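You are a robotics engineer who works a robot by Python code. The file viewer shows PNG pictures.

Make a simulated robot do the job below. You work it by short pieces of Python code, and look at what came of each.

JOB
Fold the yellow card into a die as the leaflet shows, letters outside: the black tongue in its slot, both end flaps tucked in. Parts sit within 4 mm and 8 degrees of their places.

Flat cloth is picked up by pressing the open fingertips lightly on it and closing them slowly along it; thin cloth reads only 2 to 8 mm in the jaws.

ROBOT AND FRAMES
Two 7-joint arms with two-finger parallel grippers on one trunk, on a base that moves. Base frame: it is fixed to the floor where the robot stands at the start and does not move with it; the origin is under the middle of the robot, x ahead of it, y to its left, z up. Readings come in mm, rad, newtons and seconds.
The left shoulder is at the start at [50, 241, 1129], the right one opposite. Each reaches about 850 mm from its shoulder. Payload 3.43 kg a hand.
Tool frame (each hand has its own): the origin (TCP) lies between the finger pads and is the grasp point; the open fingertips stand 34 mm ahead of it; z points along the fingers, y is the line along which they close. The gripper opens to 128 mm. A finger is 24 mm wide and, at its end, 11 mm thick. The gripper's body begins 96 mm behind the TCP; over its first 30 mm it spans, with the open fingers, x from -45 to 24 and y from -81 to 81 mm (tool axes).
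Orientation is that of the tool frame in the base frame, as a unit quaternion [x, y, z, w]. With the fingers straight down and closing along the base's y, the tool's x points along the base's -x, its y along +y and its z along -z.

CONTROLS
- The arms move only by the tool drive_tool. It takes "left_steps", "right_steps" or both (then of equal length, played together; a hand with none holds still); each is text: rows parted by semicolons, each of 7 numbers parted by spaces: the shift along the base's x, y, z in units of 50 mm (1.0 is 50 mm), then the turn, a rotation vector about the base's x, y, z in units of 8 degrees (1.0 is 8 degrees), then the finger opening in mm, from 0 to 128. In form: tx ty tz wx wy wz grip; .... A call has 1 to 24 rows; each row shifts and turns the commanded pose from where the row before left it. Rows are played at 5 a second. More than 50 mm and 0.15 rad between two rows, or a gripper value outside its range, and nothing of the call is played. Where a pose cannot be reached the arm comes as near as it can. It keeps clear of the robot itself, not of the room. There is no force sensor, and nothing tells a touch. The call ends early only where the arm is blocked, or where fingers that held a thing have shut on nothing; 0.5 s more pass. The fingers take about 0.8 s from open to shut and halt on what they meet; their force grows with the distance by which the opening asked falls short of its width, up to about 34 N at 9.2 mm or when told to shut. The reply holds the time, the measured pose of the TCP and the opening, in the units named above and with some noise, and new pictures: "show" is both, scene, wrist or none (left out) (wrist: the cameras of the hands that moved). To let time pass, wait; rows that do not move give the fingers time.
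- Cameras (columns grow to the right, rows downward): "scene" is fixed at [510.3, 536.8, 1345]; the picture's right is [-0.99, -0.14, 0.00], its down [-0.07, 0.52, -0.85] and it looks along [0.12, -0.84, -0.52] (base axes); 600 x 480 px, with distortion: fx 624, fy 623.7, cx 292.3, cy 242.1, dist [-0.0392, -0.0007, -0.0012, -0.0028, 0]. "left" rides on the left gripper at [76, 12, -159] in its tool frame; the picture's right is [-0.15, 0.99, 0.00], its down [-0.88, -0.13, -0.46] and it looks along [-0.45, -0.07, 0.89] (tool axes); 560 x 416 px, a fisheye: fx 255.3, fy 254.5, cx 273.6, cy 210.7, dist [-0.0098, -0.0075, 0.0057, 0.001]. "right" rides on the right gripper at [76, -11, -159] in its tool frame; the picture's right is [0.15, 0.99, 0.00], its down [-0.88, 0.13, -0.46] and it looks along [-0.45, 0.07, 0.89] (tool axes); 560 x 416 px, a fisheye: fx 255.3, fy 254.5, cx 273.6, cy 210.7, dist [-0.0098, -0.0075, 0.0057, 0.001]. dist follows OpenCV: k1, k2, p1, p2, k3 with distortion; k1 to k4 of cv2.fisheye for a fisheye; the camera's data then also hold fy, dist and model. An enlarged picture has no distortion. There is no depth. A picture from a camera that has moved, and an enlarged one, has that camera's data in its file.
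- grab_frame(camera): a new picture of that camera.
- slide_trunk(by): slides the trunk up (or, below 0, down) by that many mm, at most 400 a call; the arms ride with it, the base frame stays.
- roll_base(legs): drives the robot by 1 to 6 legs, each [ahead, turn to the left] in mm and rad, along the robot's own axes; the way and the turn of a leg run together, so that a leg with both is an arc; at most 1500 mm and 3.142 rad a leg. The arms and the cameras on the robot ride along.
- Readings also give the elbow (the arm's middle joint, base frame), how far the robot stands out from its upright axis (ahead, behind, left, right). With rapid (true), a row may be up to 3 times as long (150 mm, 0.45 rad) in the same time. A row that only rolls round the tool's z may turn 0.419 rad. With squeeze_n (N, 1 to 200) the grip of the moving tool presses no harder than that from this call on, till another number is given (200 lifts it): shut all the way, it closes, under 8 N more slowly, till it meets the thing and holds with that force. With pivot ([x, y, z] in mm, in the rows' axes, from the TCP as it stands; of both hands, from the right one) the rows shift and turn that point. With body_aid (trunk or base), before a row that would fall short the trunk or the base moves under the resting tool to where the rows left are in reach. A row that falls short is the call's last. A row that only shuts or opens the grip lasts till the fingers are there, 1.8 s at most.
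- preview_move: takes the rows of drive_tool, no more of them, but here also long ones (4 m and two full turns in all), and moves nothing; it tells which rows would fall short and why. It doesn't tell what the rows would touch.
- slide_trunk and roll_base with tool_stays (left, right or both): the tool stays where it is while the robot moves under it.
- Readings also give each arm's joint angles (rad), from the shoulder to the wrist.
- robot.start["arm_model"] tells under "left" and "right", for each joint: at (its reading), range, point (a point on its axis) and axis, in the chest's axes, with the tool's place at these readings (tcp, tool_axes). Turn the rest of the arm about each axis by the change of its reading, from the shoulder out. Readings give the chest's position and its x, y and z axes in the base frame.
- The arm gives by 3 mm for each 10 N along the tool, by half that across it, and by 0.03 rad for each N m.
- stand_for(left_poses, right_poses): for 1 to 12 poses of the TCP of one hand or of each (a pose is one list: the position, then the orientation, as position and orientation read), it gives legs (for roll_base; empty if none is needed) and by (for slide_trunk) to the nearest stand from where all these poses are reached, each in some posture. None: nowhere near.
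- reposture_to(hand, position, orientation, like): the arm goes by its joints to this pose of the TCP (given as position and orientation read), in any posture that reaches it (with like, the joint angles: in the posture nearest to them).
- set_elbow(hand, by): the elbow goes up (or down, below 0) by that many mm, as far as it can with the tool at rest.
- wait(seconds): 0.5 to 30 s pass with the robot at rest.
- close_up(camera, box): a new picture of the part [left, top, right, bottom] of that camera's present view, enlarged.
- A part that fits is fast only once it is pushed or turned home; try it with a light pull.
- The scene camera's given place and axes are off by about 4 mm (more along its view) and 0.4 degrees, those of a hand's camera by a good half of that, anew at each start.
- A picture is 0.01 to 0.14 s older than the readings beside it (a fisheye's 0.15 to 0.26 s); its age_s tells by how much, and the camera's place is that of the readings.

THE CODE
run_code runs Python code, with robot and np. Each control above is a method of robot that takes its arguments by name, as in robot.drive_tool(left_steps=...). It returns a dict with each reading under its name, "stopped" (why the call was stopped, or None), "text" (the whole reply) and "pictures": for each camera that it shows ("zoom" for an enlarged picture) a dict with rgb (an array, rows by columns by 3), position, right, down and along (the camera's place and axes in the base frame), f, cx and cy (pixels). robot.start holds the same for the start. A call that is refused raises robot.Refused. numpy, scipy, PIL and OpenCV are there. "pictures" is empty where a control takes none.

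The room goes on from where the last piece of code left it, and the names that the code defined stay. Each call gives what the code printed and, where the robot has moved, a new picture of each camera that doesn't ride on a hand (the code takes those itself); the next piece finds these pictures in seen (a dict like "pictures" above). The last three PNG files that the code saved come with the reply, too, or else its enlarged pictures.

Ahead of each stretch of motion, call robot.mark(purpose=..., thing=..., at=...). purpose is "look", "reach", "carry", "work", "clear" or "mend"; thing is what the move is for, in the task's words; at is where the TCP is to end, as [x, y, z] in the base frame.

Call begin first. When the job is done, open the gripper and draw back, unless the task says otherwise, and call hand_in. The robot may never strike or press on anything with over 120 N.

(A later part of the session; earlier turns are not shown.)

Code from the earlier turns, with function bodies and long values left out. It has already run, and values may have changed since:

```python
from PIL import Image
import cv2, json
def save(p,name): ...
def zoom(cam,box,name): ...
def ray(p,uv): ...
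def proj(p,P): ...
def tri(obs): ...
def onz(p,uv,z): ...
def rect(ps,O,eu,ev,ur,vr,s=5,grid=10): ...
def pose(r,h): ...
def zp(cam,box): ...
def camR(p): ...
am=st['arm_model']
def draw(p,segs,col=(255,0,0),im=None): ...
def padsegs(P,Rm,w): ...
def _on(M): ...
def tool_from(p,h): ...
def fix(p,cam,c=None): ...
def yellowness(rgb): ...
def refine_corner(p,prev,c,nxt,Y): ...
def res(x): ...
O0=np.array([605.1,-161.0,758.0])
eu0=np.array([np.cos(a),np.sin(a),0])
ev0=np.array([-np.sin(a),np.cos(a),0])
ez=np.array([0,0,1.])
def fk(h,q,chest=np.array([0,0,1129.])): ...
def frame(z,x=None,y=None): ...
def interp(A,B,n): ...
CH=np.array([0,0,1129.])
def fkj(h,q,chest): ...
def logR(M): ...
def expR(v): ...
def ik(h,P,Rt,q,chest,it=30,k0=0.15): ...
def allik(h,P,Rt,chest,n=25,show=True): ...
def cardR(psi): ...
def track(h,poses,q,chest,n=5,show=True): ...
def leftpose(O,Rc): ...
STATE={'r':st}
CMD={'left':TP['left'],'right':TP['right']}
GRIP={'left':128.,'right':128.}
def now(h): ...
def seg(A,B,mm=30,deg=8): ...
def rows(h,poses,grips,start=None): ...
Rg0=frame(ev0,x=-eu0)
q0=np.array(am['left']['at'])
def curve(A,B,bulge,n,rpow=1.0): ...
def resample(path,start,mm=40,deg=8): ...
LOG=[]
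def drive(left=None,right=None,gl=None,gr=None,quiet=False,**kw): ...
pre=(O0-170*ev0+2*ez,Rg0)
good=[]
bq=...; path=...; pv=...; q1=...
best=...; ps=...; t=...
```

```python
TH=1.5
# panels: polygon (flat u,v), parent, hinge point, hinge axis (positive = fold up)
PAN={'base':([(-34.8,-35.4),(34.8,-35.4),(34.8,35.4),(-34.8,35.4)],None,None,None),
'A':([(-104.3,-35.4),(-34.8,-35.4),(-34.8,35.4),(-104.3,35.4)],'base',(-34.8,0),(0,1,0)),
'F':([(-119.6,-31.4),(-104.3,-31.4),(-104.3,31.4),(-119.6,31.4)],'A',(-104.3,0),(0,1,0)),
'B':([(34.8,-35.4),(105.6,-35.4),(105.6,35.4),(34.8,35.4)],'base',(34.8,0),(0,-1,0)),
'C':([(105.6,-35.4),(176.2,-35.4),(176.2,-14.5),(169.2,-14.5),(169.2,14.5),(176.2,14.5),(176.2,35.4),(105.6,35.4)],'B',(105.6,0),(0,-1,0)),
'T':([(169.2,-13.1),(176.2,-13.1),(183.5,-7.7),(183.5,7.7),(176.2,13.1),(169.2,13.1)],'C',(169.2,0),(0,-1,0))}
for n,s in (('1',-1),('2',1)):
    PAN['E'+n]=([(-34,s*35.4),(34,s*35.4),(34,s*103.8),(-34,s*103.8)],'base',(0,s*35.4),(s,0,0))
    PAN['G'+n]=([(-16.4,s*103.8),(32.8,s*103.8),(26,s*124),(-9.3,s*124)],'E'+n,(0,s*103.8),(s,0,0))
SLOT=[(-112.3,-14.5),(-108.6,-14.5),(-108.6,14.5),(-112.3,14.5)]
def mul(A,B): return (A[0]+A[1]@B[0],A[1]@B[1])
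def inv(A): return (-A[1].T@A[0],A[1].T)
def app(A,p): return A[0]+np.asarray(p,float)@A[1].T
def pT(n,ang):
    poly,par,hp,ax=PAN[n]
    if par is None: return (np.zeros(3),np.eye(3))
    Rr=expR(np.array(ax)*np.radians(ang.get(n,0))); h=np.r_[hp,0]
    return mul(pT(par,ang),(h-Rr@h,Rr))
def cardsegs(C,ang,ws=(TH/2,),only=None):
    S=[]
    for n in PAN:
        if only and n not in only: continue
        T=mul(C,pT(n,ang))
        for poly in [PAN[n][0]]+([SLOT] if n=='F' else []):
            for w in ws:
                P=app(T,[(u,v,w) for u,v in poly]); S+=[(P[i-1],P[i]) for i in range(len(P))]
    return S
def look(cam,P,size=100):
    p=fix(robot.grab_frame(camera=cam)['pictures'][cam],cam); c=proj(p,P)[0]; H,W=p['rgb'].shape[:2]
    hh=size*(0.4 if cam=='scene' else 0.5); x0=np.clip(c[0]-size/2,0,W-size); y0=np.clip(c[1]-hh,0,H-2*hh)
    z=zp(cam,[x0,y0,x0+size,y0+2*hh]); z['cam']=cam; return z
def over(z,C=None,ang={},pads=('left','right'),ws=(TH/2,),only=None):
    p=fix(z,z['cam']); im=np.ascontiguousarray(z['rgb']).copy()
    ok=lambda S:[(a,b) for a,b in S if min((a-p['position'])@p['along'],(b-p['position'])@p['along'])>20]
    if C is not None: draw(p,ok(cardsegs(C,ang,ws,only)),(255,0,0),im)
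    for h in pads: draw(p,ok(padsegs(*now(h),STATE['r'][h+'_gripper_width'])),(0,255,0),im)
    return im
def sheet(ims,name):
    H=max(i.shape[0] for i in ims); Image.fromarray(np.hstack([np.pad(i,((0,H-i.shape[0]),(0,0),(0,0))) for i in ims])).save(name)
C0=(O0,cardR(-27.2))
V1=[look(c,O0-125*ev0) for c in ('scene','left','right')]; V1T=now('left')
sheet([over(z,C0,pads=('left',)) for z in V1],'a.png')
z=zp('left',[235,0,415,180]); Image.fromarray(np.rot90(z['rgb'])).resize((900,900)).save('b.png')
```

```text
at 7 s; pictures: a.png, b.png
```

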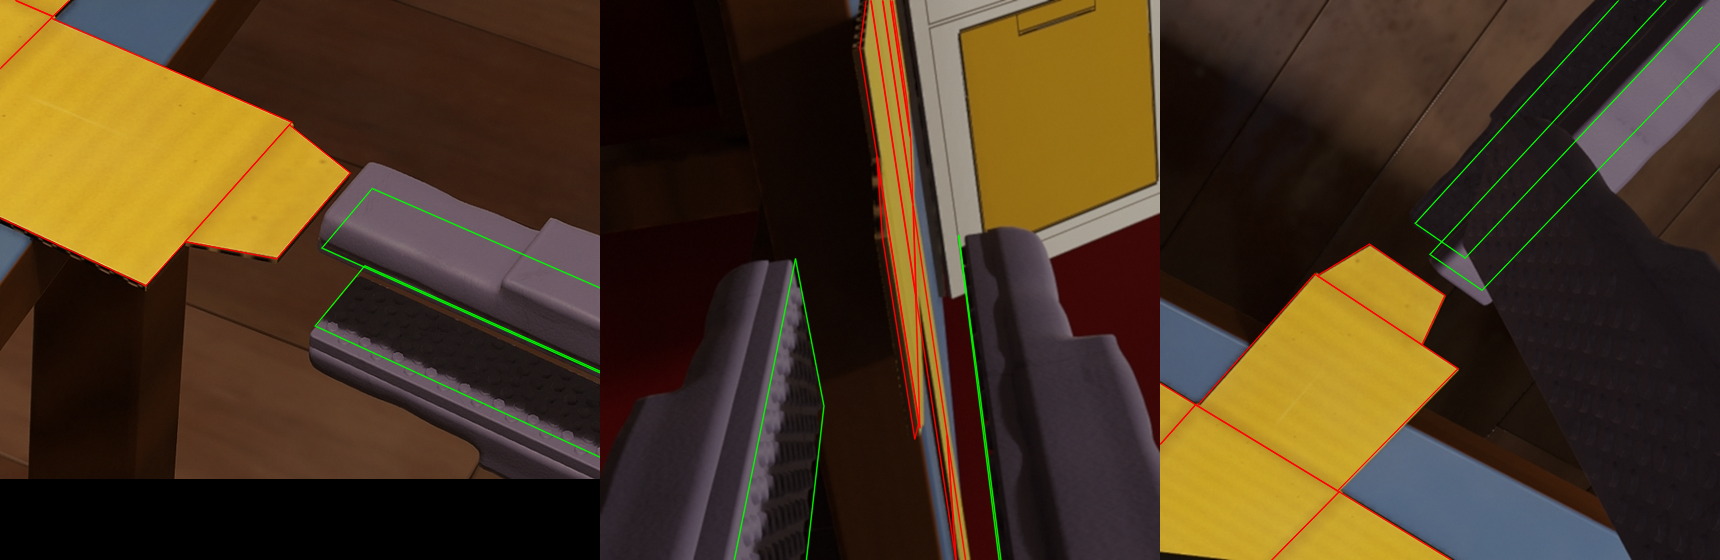

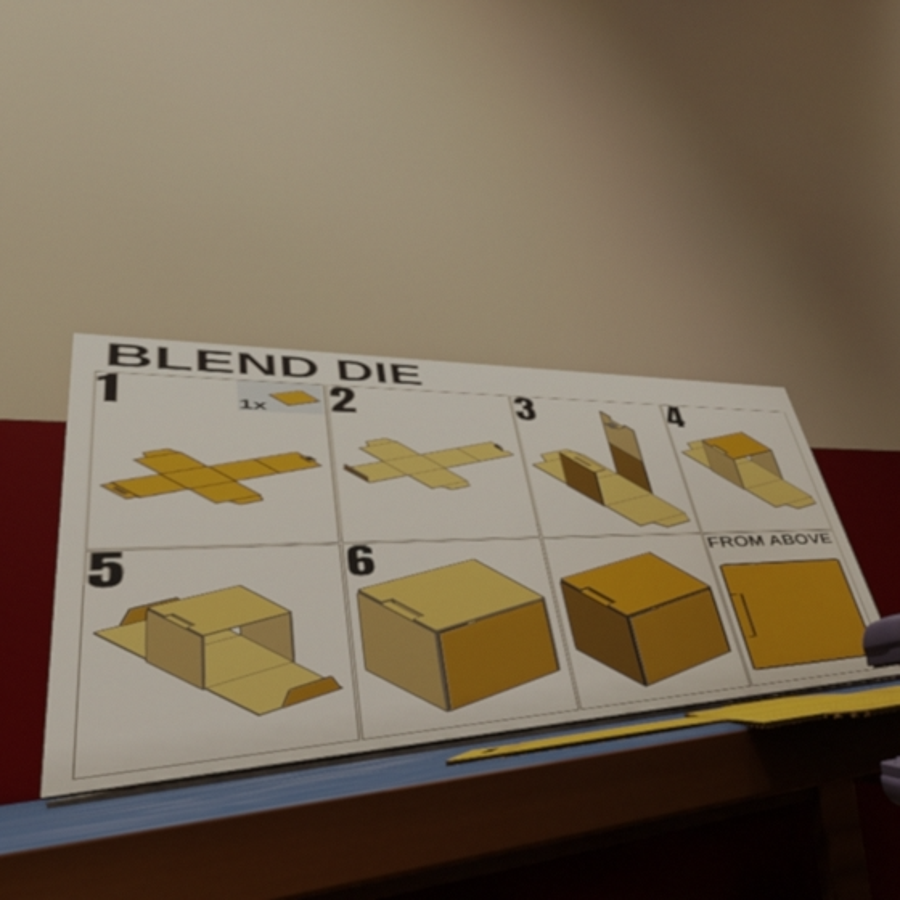

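```python
def sh(T,d): return (T[0]+np.array(d,float),T[1])
T1=sh(CMD['left'],59*ev0)
ps=seg(CMD['left'],T1,mm=20)
r=drive(left=ps+[T1],gl=[20,16,14,0],squeeze_n=15)
V=[look(c,O0-80*ev0) for c in ('scene','left')]
sheet([over(z,C0,pads=('left',)) for z in V],'a.png'); print(r['text'])
```

```text
left at [ 507.31 -108.03  761.22] err [0.94 2.23 1.22] rot [-0.07 -0.07  0.04] w 1.3 q [0.225, 0.047, -1.031, 1.325, -1.639, -0.531, 0.33] chest 1128.7
t: 9.2
left_position: [505.4, -110.2, 760.8]
left_orientation: [0.603, 0.367, 0.369, 0.605]
left_gripper_width: 1.3
left_joint angles: [0.225, 0.047, -1.031, 1.325, -1.639, -0.531, 0.33]
left_elbow: [130.7, 240.0, 829.5]
right_position: [370.5, -237.1, 1002.1]
right_orientation: [0.0, 1.0, 0.0, 0.001]
right_gripper_width: 128.2
right_joint angles: [1.646, 0.991, -1.276, 2.098, -1.347, 1.857, -1.997]
right_elbow: [236.4, -488.8, 1147.9]
left joints allow a turn about the tool's z of: [1.222, -2.618]
trunk travel left (down, up): [-300.0, 101.0]
robot x, y, heading: [-3.3, 4.4, -0.005]
stands out: [542.0, 280.0, 307.0, 556.0]
chest position: [-0.4, 0.5, 1128.7]
chest axes: [[1.0, 0.0, 0.0001], [0.0, 1.0, 0.0], [-0.0001, 0.0, 1.0]]
at 9 s; pictures: scene, a.png
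```

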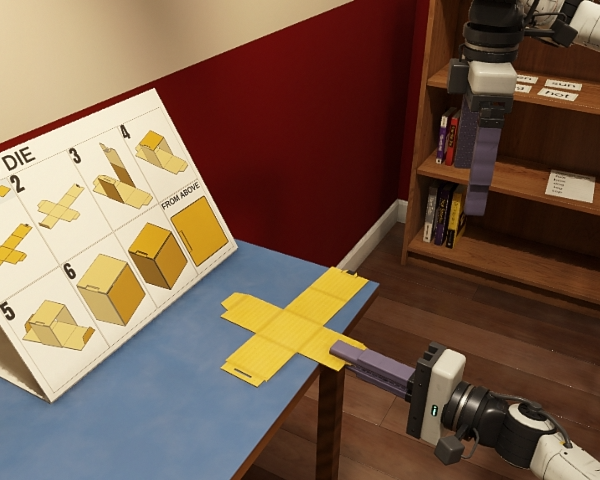

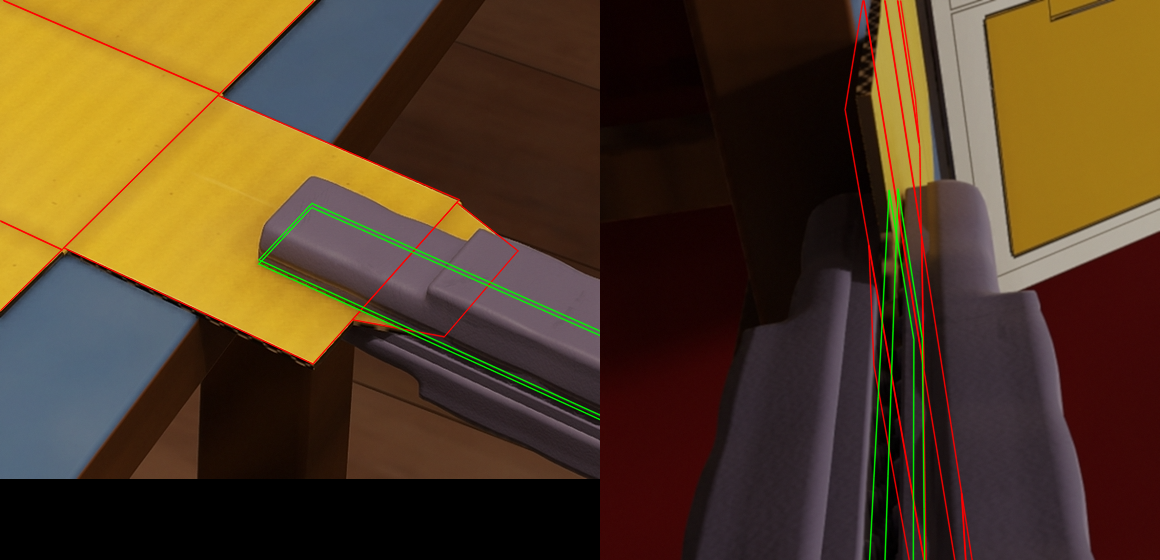

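```python
print(now('right')[0],now('left')[0])
for h,r_,T in LOG: print(T[0],r_[h+'_position'],fkj(h,np.array(r_[h+'_joint angles']),np.array(r_['chest position']))[0])
V=[look('scene',O0,170),look('right',O0-60*ev0,100),look('left',O0-80*eu0,110)]
sheet([over(z,C0,pads=('left',)) for z in V],'a.png')
sheet([look('scene',O0-80*ev0,60)['rgb'],look('left',O0-80*ev0,60)['rgb']],'b.png')
```

```text
[ 370.7  -238.02 1001.26] [ 507.31 -108.03  761.22]
[453.59 -83.4  758.45] [452.5, -84.9, 759.1] [452.67 -83.26 758.69]
[ 507.31 -108.03  761.22] [505.4, -110.2, 760.8] [ 505.43 -109.24  760.11]
at 9 s; pictures: a.png, b.png
```

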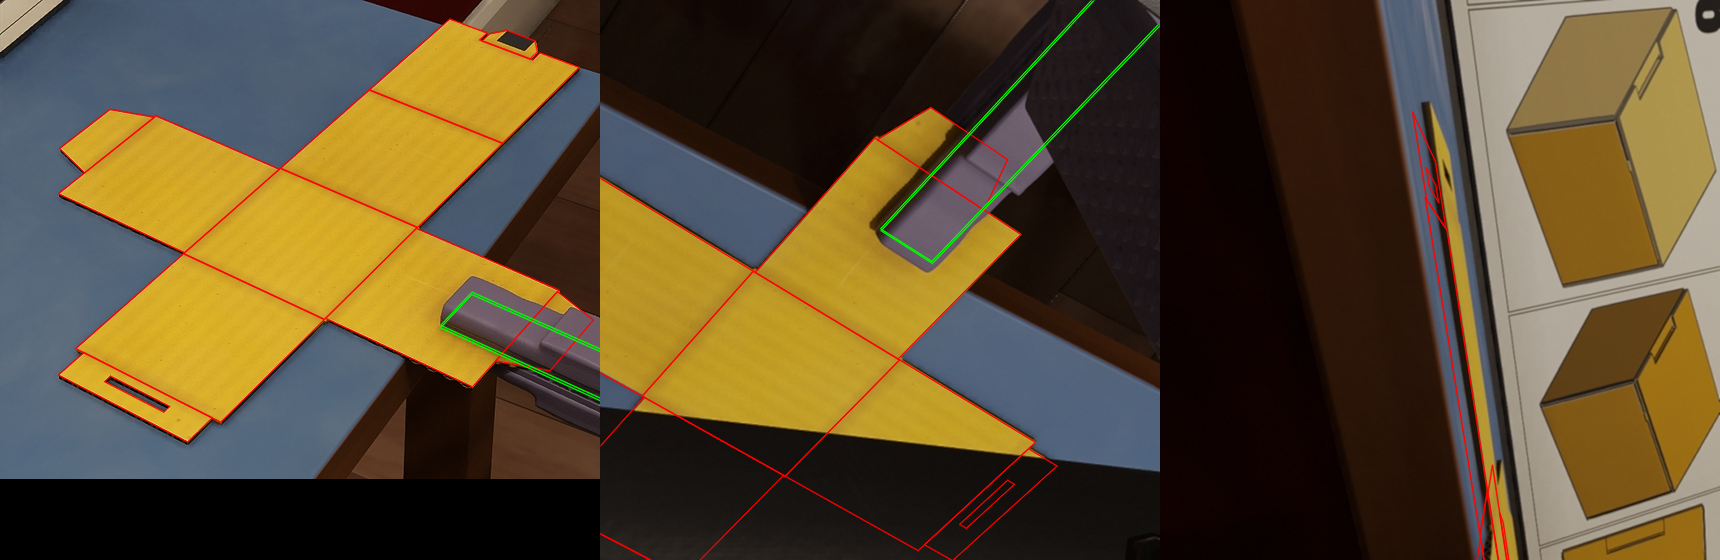

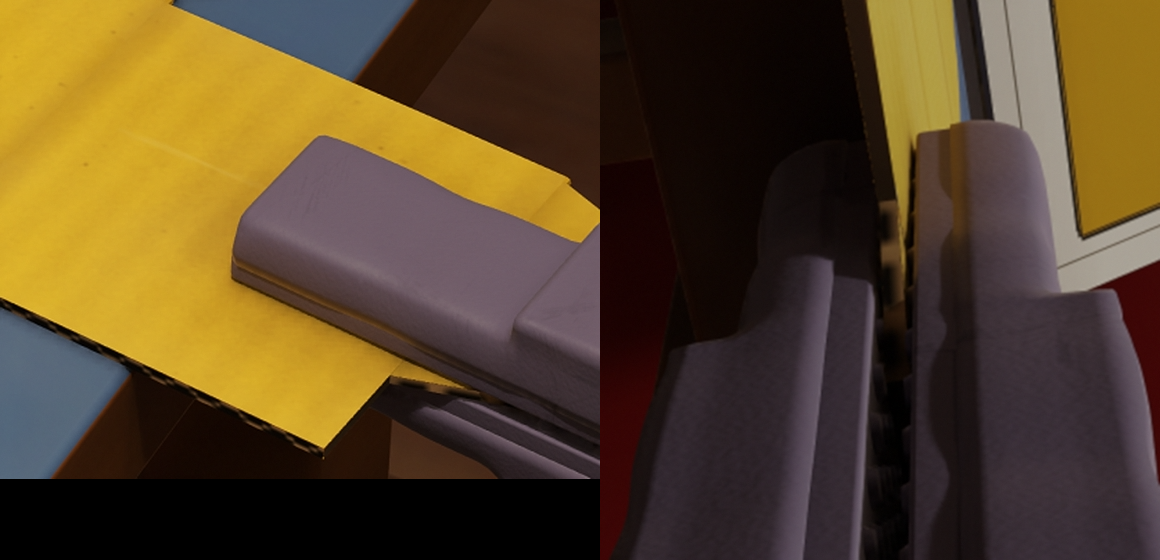

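```python
T2=sh(CMD['left'],-59*ev0)
robot.mark(purpose='work',thing='yellow card',at=list(map(float,T2[0])))
ps=interp(CMD['left'],T2,5)
r=drive(left=ps+[T2,T2],gl=[0]*6+[14])
C1_=sh(C0,-59*ev0)
V=[look('scene',C1_[0],180),look('right',C1_[0],110),look('left',C1_[0]-60*ev0,110)]
sheet([over(z,C1_,pads=('left',)) for z in V],'a.png')
```

```text
left at [454.12 -81.35 760.87] err [0.22 1.95 0.87] rot [-0.04 -0.04 -0.08] w 13.7 q [0.089, 0.162, -1.047, 1.522, -1.641, -0.565, 0.271] chest 1128.7
at 11 s; pictures: scene, a.png
```

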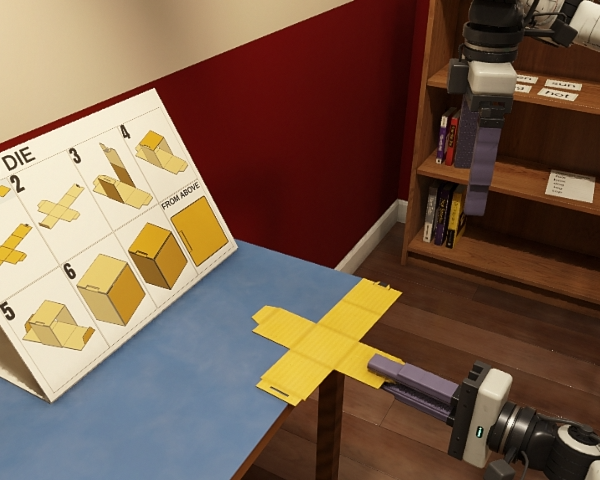

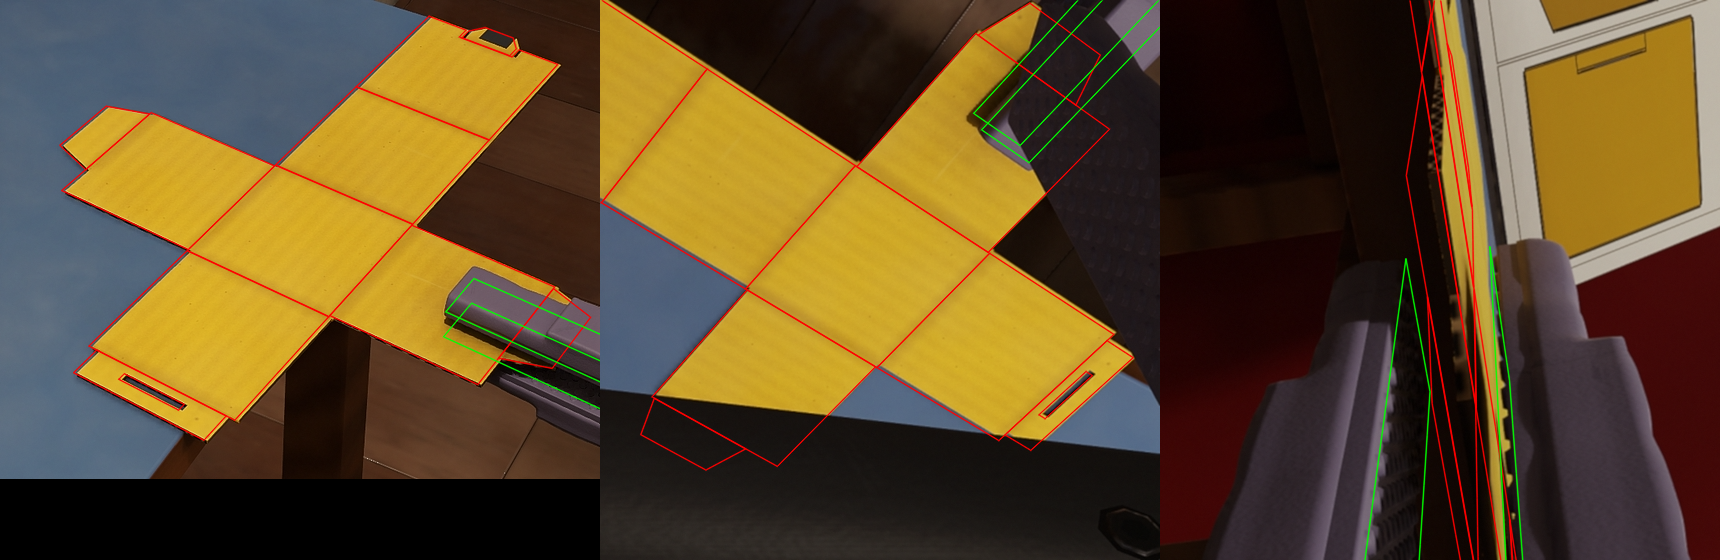

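```python
T3=sh(CMD['left'],59.5*ev0)
robot.mark(purpose='reach',thing='yellow card',at=list(map(float,T3[0])))
r=drive(left=interp(CMD['left'],T3,4)+[T3,T3],gl=[14]*5+[0],squeeze_n=30)
V=[look('scene',C1_[0],180),look('right',C1_[0],110),look('left',C1_[0]-30*ev0,110)]
sheet([over(z,C1_,pads=('left',)) for z in V],'a.png')
```

```text
left at [ 507.35 -110.07  761.11] err [0.53 0.43 1.11] rot [ 0.14 -0.24  0.  ] w 1.3 q [0.23, 0.045, -1.037, 1.318, -1.644, -0.536, 0.339] chest 1128.7
at 14 s; pictures: scene, a.png
```

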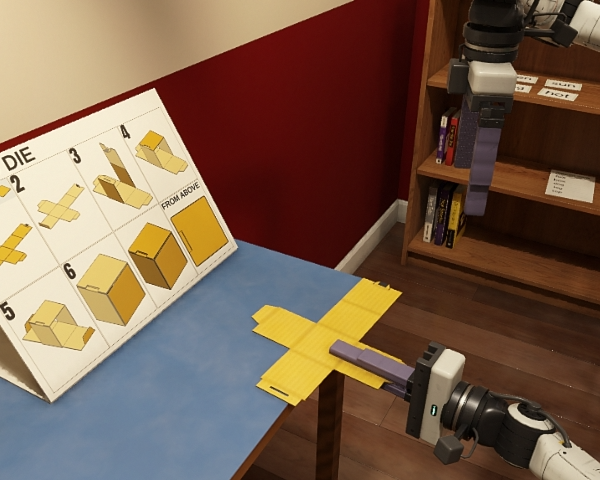

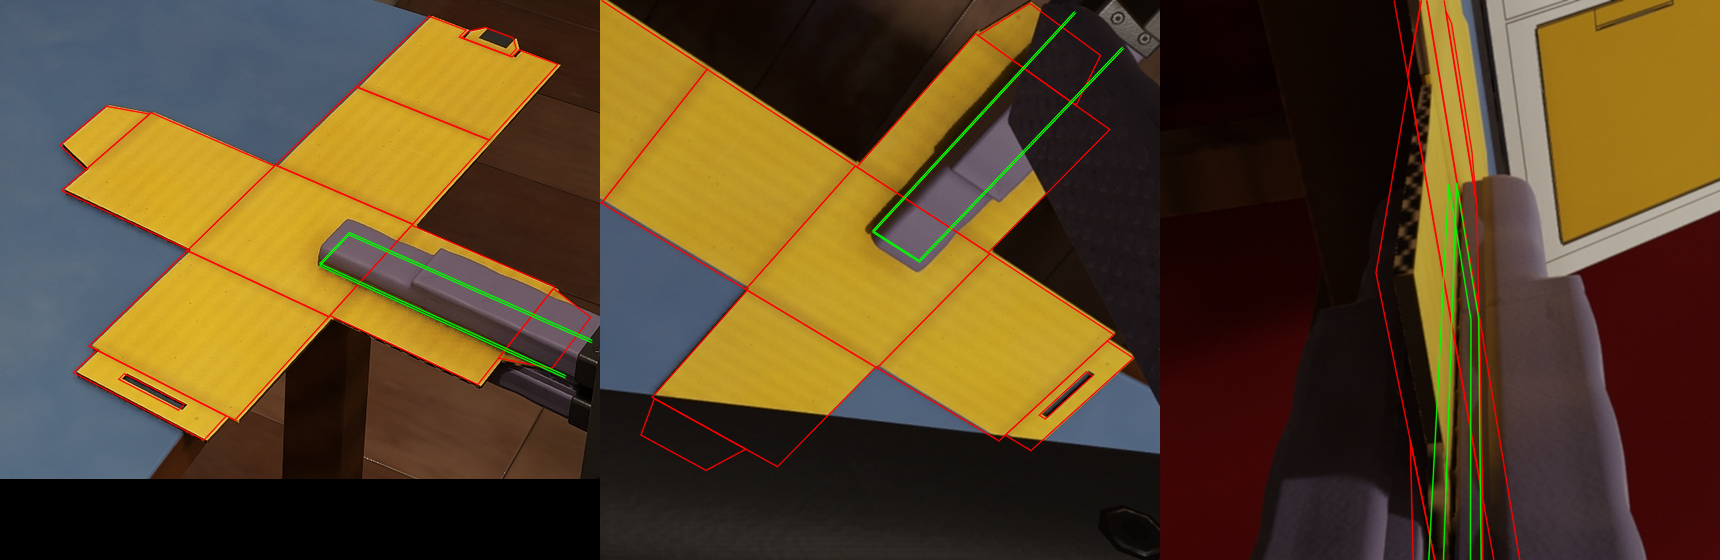

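```python
CL=(np.array([0,0,51.2]),np.array([[-1,0,0],[0,0,1],[0,1,0.]]).T)   # card in left tool
def Lfor(C): return mul(C,inv(CL))
def side(C,n,ang,r,vtip,out=True):
    # right TCP pinching panel n from the +v side; finger centre r from its hinge
    hp=PAN[n][2]; s=np.sign(hp[0]); T=mul(C,pT(n,ang))
    return mul(T,(np.array([hp[0]+s*r,vtip+34,0]),frame([0,-1,0],x=[s if out else -s,0,0])))
CW=(np.array([425.,0,930]),cardR(-88))
A=CMD['left']; up=sh(A,[-3,1.5,25])
lp=[up]+resample(curve(up,Lfor(CW),[0,0,30],20),up,25,4.5)
Rpre=side(CW,'F',{},20,55)
qr0=np.array(am['right']['at']); qr1,e,mg=ik('right',*Rpre,np.array([0.71,0.5,-0.73,1.29,-0.81,1.12,0.06]),CH,k0=0.0); print(qr1,e,mg)
pth=[]
for t in np.linspace(0,1,41)[1:]:
    Rt=fkj('right',qr0+(qr1-qr0)*t,CH)[1]; pth.append((CMD['right'][0]+(Rpre[0]-CMD['right'][0])*t+np.array([50,-50,20])*4*t*(1-t),Rt))
pth[-1]=Rpre
rp=resample(pth,CMD['right'],45,8.4); print(len(lp),len(rp))
print(robot.preview_move(left_steps=rows('left',lp,0))['text'])
print(robot.preview_move(right_steps=rows('right',rp[-24:] if len(rp)<=24 else rp[1:8:2]+rp[8:],20))['text'])
for T in lp[::2]:
    C=mul(T,CL); print(np.round(app(C,[(183,0,0),(105,35,0),(26,124,0),(-119,31,0)])).tolist())
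```

```text
[ 0.83  0.49 -0.71  1.01 -0.76  1.37 -0.02] 2.5579538487363607e-13 0.6348798108633293
15 23
every row is in reach
every row is in reach
[[466.0, -295.0, 785.0], [532.0, -242.0, 785.0], [648.0, -212.0, 785.0], [631.0, -41.0, 785.0]]
[[427.0, -264.0, 820.0], [501.0, -222.0, 820.0], [619.0, -210.0, 820.0], [629.0, -38.0, 820.0]]
[[389.0, -230.0, 851.0], [469.0, -199.0, 851.0], [587.0, -205.0, 851.0], [623.0, -36.0, 851.0]]
[[353.0, -191.0, 876.0], [437.0, -172.0, 876.0], [553.0, -196.0, 876.0], [614.0, -35.0, 876.0]]
[[320.0, -149.0, 897.0], [406.0, -143.0, 897.0], [517.0, -184.0, 897.0], [601.0, -34.0, 897.0]]
[[291.0, -104.0, 913.0], [376.0, -111.0, 913.0], [480.0, -168.0, 913.0], [586.0, -33.0, 913.0]]
[[264.0, -56.0, 924.0], [348.0, -76.0, 924.0], [442.0, -149.0, 924.0], [567.0, -30.0, 924.0]]
[[242.0, -6.0, 930.0], [321.0, -39.0, 930.0], [403.0, -125.0, 930.0], [545.0, -27.0, 930.0]]
at 14 s; pictures: scene
```

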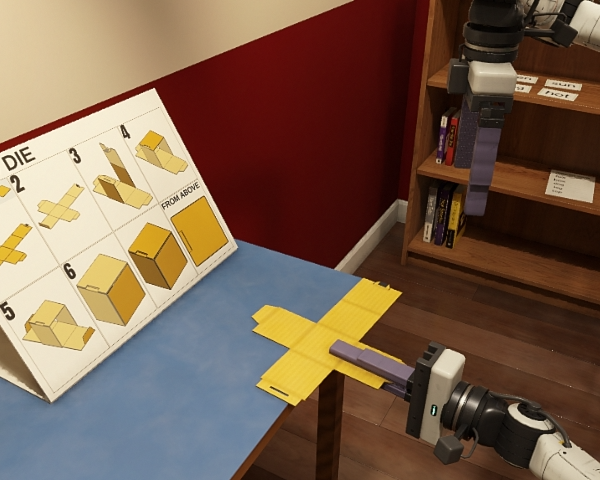

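```python
def cardpts(ang,only=None,step=4):
    out={}
    for n in PAN:
        if only and n not in only: continue
        poly=np.array(PAN[n][0]); P=[np.linspace(poly[i-1],poly[i],max(2,int(np.linalg.norm(poly[i]-poly[i-1])/step)+1)) for i in range(len(poly))]
        lo,hi=poly.min(0),poly.max(0); g=np.array([(u,v) for u in np.arange(lo[0],hi[0],step) for v in np.arange(lo[1],hi[1],step) if cv2.pointPolygonTest(poly.astype(np.float32),(float(u),float(v)),False)>0])
        P=np.vstack(P+[g]); out[n]=app(pT(n,ang),np.c_[P,np.zeros(len(P))])
    return out
FLATP=cardpts({},step=1.5)
def hboxes(w):
    B=[((-45,-81,-135),(24,81,-96)),((-50,-50,-240),(50,50,-135)),((50,-35,-190),(100,35,-140))]
    for s in (1,-1):
        for lo,hi in (((-12,w/2,-9),(12,w/2+11,34)),((-12,w/2,-96),(12,w/2+17,-9))):
            a=np.array(lo,float);b=np.array(hi,float);a[1]*=s;b[1]*=s;B.append((np.minimum(a,b),np.maximum(a,b)))
    return [(np.array(a,float),np.array(b,float)) for a,b in B]
def sdist(T,w,P):
    Q=app(inv(T),P); best=1e9
    for a,b in hboxes(w):
        d=np.maximum(a-Q,Q-b); best=min(best,(np.linalg.norm(np.maximum(d,0),axis=1)+np.minimum(d.max(1),0)).min())
    return best
def clear(T,w,C,ang,skip=()):
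    d={n:sdist(T,w,app(mul(C,pT(n,ang)),FLATP[n]))-TH/2 for n in PAN if n not in skip}; n=min(d,key=d.get); return n,round(float(d[n]),1)
def handpts(w): return np.vstack([np.stack(np.meshgrid(*[np.linspace(a[k],b[k],max(2,int((b[k]-a[k])/8))) for k in range(3)]),-1).reshape(-1,3) for a,b in hboxes(w)])
def hclear(TL,wl,TR,wr): return round(float(sdist(TL,wl,app(TR,handpts(wr)))),1)
gr=np.clip(np.linspace(128,0,len(rp)),24,128)
cl=[clear(T,g,mul(lp[min(i,len(lp)-1)],CL),{}) for i,(T,g) in enumerate(zip(rp,gr))]; print(cl)
if min(c[1] for c in cl)>15:
    robot.mark(purpose='carry',thing='yellow card',at=list(map(float,lp[-1][0])))
    r=drive(left=lp,right=rp,gl=0,gr=gr); print(r['text'])
    V=[look('scene',app(CW,(20,0,0)),300),look('right',app(CW,(-90,0,0)),140),look('left',app(CW,(-50,0,0)),180)]
    sheet([over(z,CW) for z in V],'a.png')
```

```text
[('C', 185.3), ('T', 161.6), ('T', 139.5), ('C', 121.4), ('C', 105.6), ('C', 98.8), ('E2', 90.9), ('G2', 74.1), ('G2', 60.4), ('G2', 51.9), ('G2', 50.0), ('G2', 52.7), ('G2', 51.2), ('G2', 56.3), ('E2', 68.5), ('E2', 63.9), ('E2', 61.9), ('E2', 62.6), ('E2', 65.5), ('A', 60.8), ('A', 48.1), ('A', 35.3), ('A', 23.6)]
left at [423.55  50.15 930.67] err [ 0.33 -1.02  0.67] rot [0.26 0.01 0.05] w 1.3 q [0.565, 0.862, -0.887, 1.772, -0.572, 0.833, -0.056] chest 1129.2
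right at [554.1  -85.7  929.82] err [ 1.77 -1.1  -0.18] rot [ 0.28  0.25 -0.06] w 24.0 q [1.056, 0.62, -1.271, 1.002, -0.262, 1.255, -0.243] chest 1129.2
t: 18.6
left_position: [423.2, 49.5, 929.4]
left_orientation: [0.708, 0.013, 0.012, 0.706]
left_gripper_width: 1.3
left_joint angles: [0.565, 0.862, -0.887, 1.772, -0.572, 0.833, -0.056]
left_elbow: [175.3, 467.7, 954.7]
right_position: [552.3, -85.5, 929.7]
right_orientation: [-0.705, -0.01, 0.013, 0.709]
right_gripper_width: 24.0
right_joint angles: [1.056, 0.62, -1.271, 1.002, -0.262, 1.255, -0.243]
right_elbow: [279.0, -405.7, 1003.6]
left joints allow a turn about the tool's z of: [3.316, -4.014]
right joints allow a turn about the tool's z of: [3.665, -2.967]
trunk travel left (down, up): [-300.0, 101.0]
robot x, y, heading: [-3.3, 4.4, -0.005]
stands out: [659.0, 280.0, 540.0, 471.0]
chest position: [-0.8, 0.3, 1129.2]
chest axes: [[1.0, 0.0, 0.0], [0.0, 1.0, 0.0001], [0.0, -0.0001, 1.0]]
at 19 s; pictures: scene, a.png
```

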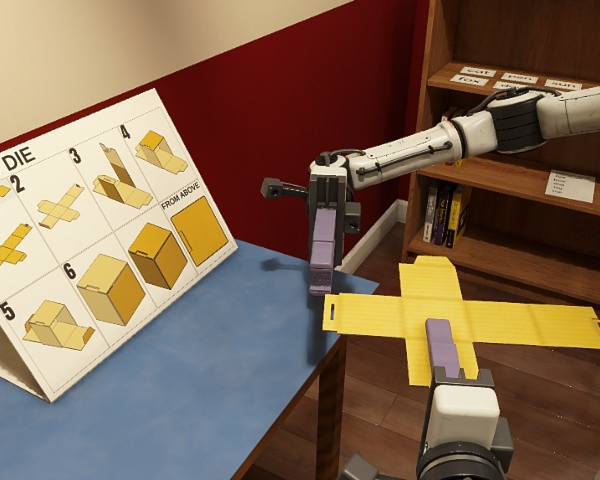

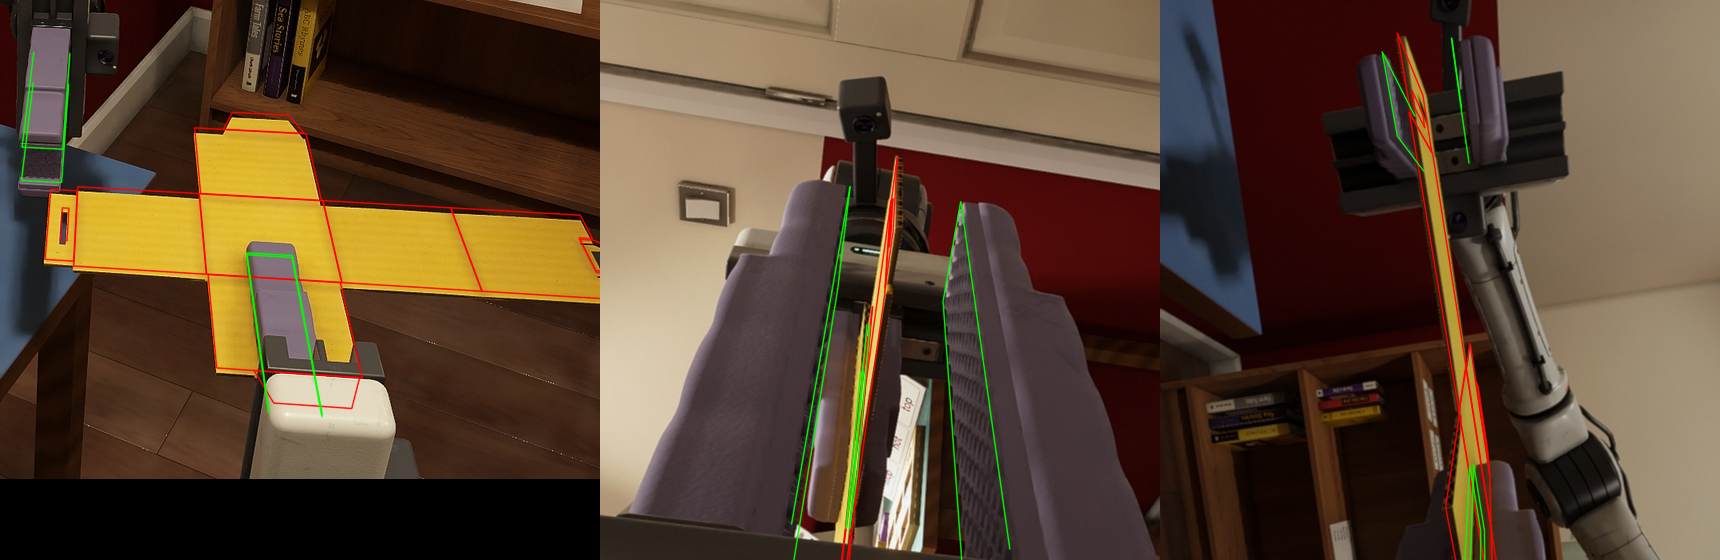

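```python
V=[look('scene',app(CW,(-112,25,0)),100),look('right',app(CW,(-112,20,0)),90),look('left',app(CW,(-112,15,0)),90)]
sheet([over(z,CW) for z in V],'a.png'); sheet([z['rgb'] for z in V],'b.png')
W=[look('scene',app(CW,(0,-10,0)),110),look('scene',app(CW,(150,0,0)),110),look('scene',app(CW,(0,100,0)),100)]
sheet([over(z,CW) for z in W],'c.png')
```

```text
at 19 s; pictures: a.png, b.png, c.png
```

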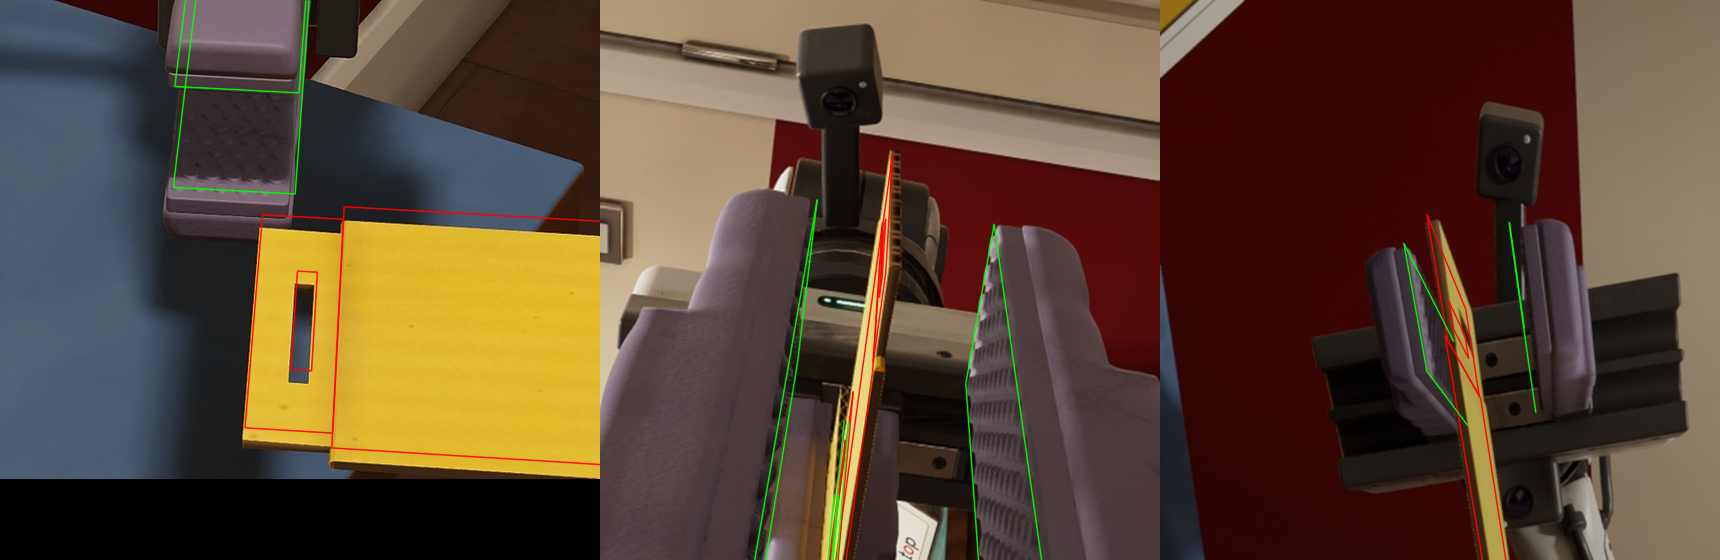

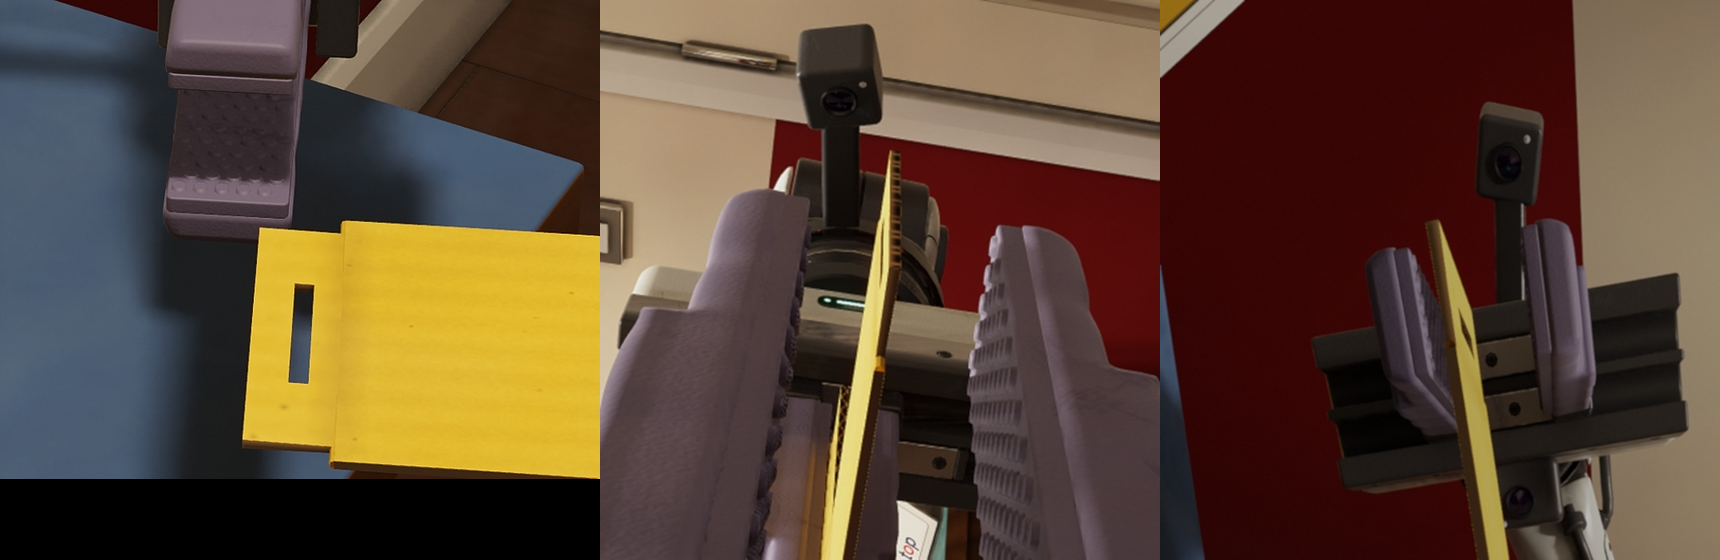

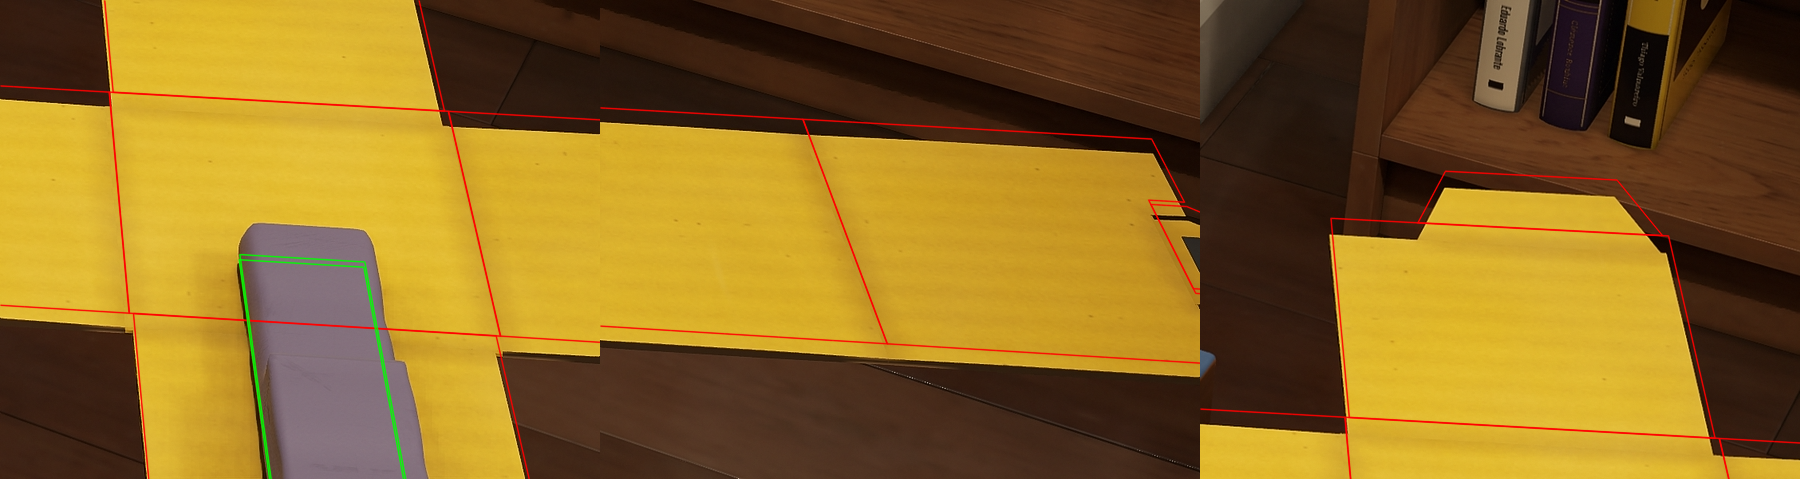

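```python
DR=np.array([-1.8,3.0,-0.2]); CR=sh(CW,DR)
T=side(CR,'F',{},19.5,0)
robot.mark(purpose='reach',thing='slot flap',at=list(map(float,T[0])))
r=drive(right=interp(CMD['right'],T,3)+[T],gr=[20,16,14,0],squeeze_n=10)
ps=[side(CR,'F',{'F':a},19.5,0) for a in np.linspace(0,56,8)[1:]]
robot.mark(purpose='work',thing='slot flap',at=list(map(float,side(CR,'F',{'F':108},19.5,0)[0])))
r=drive(right=ps,gr=0)
def views(P,ang,C=None,sizes=(100,110,110),name='a.png',pads=('right',),ws=(TH/2,),only=None):
    C=CW if C is None else C
    V=[look(c,app(C,P),s) for c,s in zip(('scene','right','left'),sizes)]
    top=[z['rgb'] for z in V]; bot=[over(z,sh(C,DS) if z['cam']=='scene' else C,ang,pads=pads,ws=ws,only=only) for z in V]
    f=lambda ims:np.hstack([np.pad(i,((0,560-i.shape[0]),(0,0),(0,0))) for i in ims])
    Image.fromarray(np.vstack([f(top),f(bot)])).save(name); return V
DS=np.array([0.8,2.8,-1.0])
V=views((-100,10,5),{'F':56})
```

```text
right at [548.87 -26.21 929.56] err [ 0.76  0.45 -0.24] rot [-0.13  0.22  0.17] w 1.5 q [1.054, 0.546, -1.279, 1.07, -0.293, 1.119, -0.22] chest 1129.2
right at [539.87 -27.48 947.31] err [ 0.35 -0.52  1.35] rot [-0.02 -0.08  0.03] w 1.5 q [0.953, 0.553, -1.059, 1.166, -0.494, 1.114, -1.061] chest 1129.2
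at 22 s; pictures: scene, a.png
```

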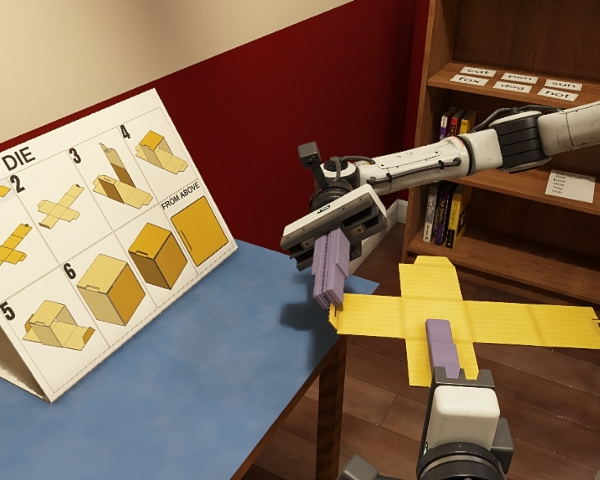

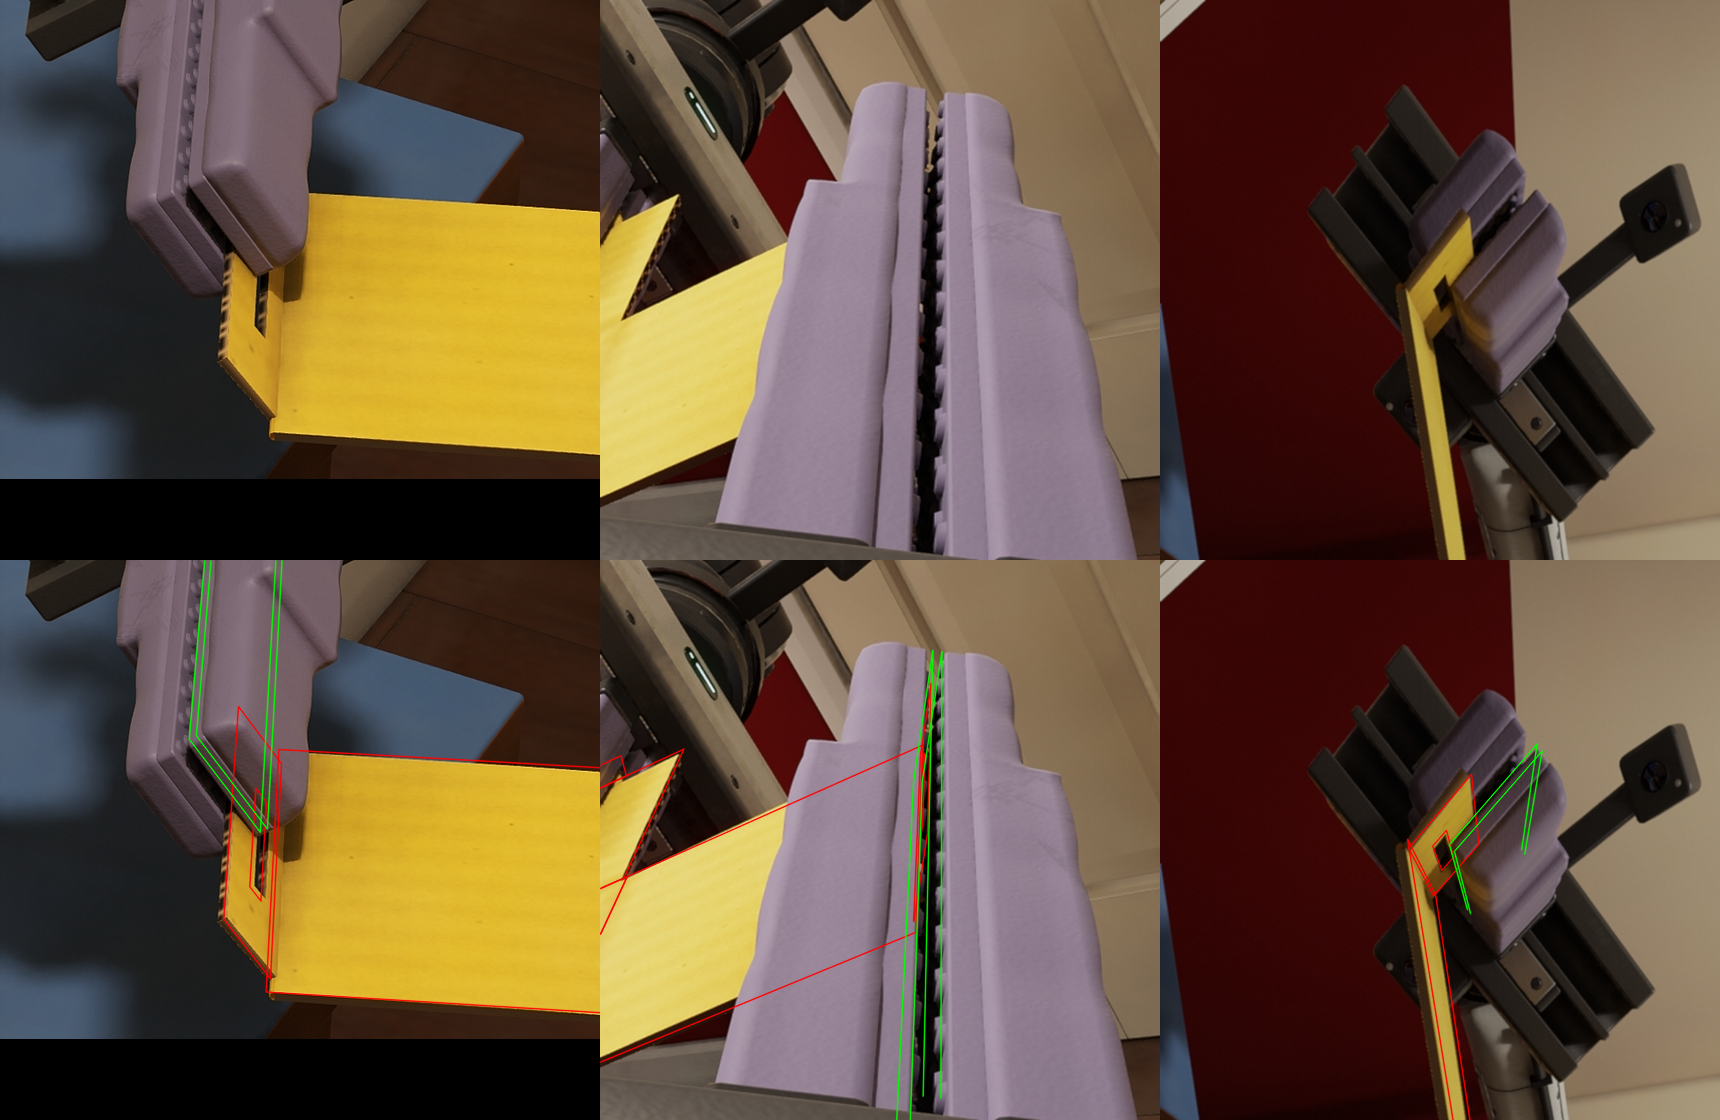

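```python
ps=[side(CR,'F',{'F':a},19.5,0) for a in np.linspace(56,102,7)[1:]]
r=drive(right=ps+[ps[-1]]*2,gr=[0]*7+[15])
V=views((-100,0,8),{'F':90},sizes=(100,130,90))
```

```text
right at [525.56 -27.5  949.77] err [ 0.99 -0.02  0.89] rot [ 0.   -0.04  0.15] w 14.8 q [0.85, 0.555, -0.908, 1.257, -0.635, 1.114, -1.777] chest 1128.6
at 24 s; pictures: scene, a.png
```

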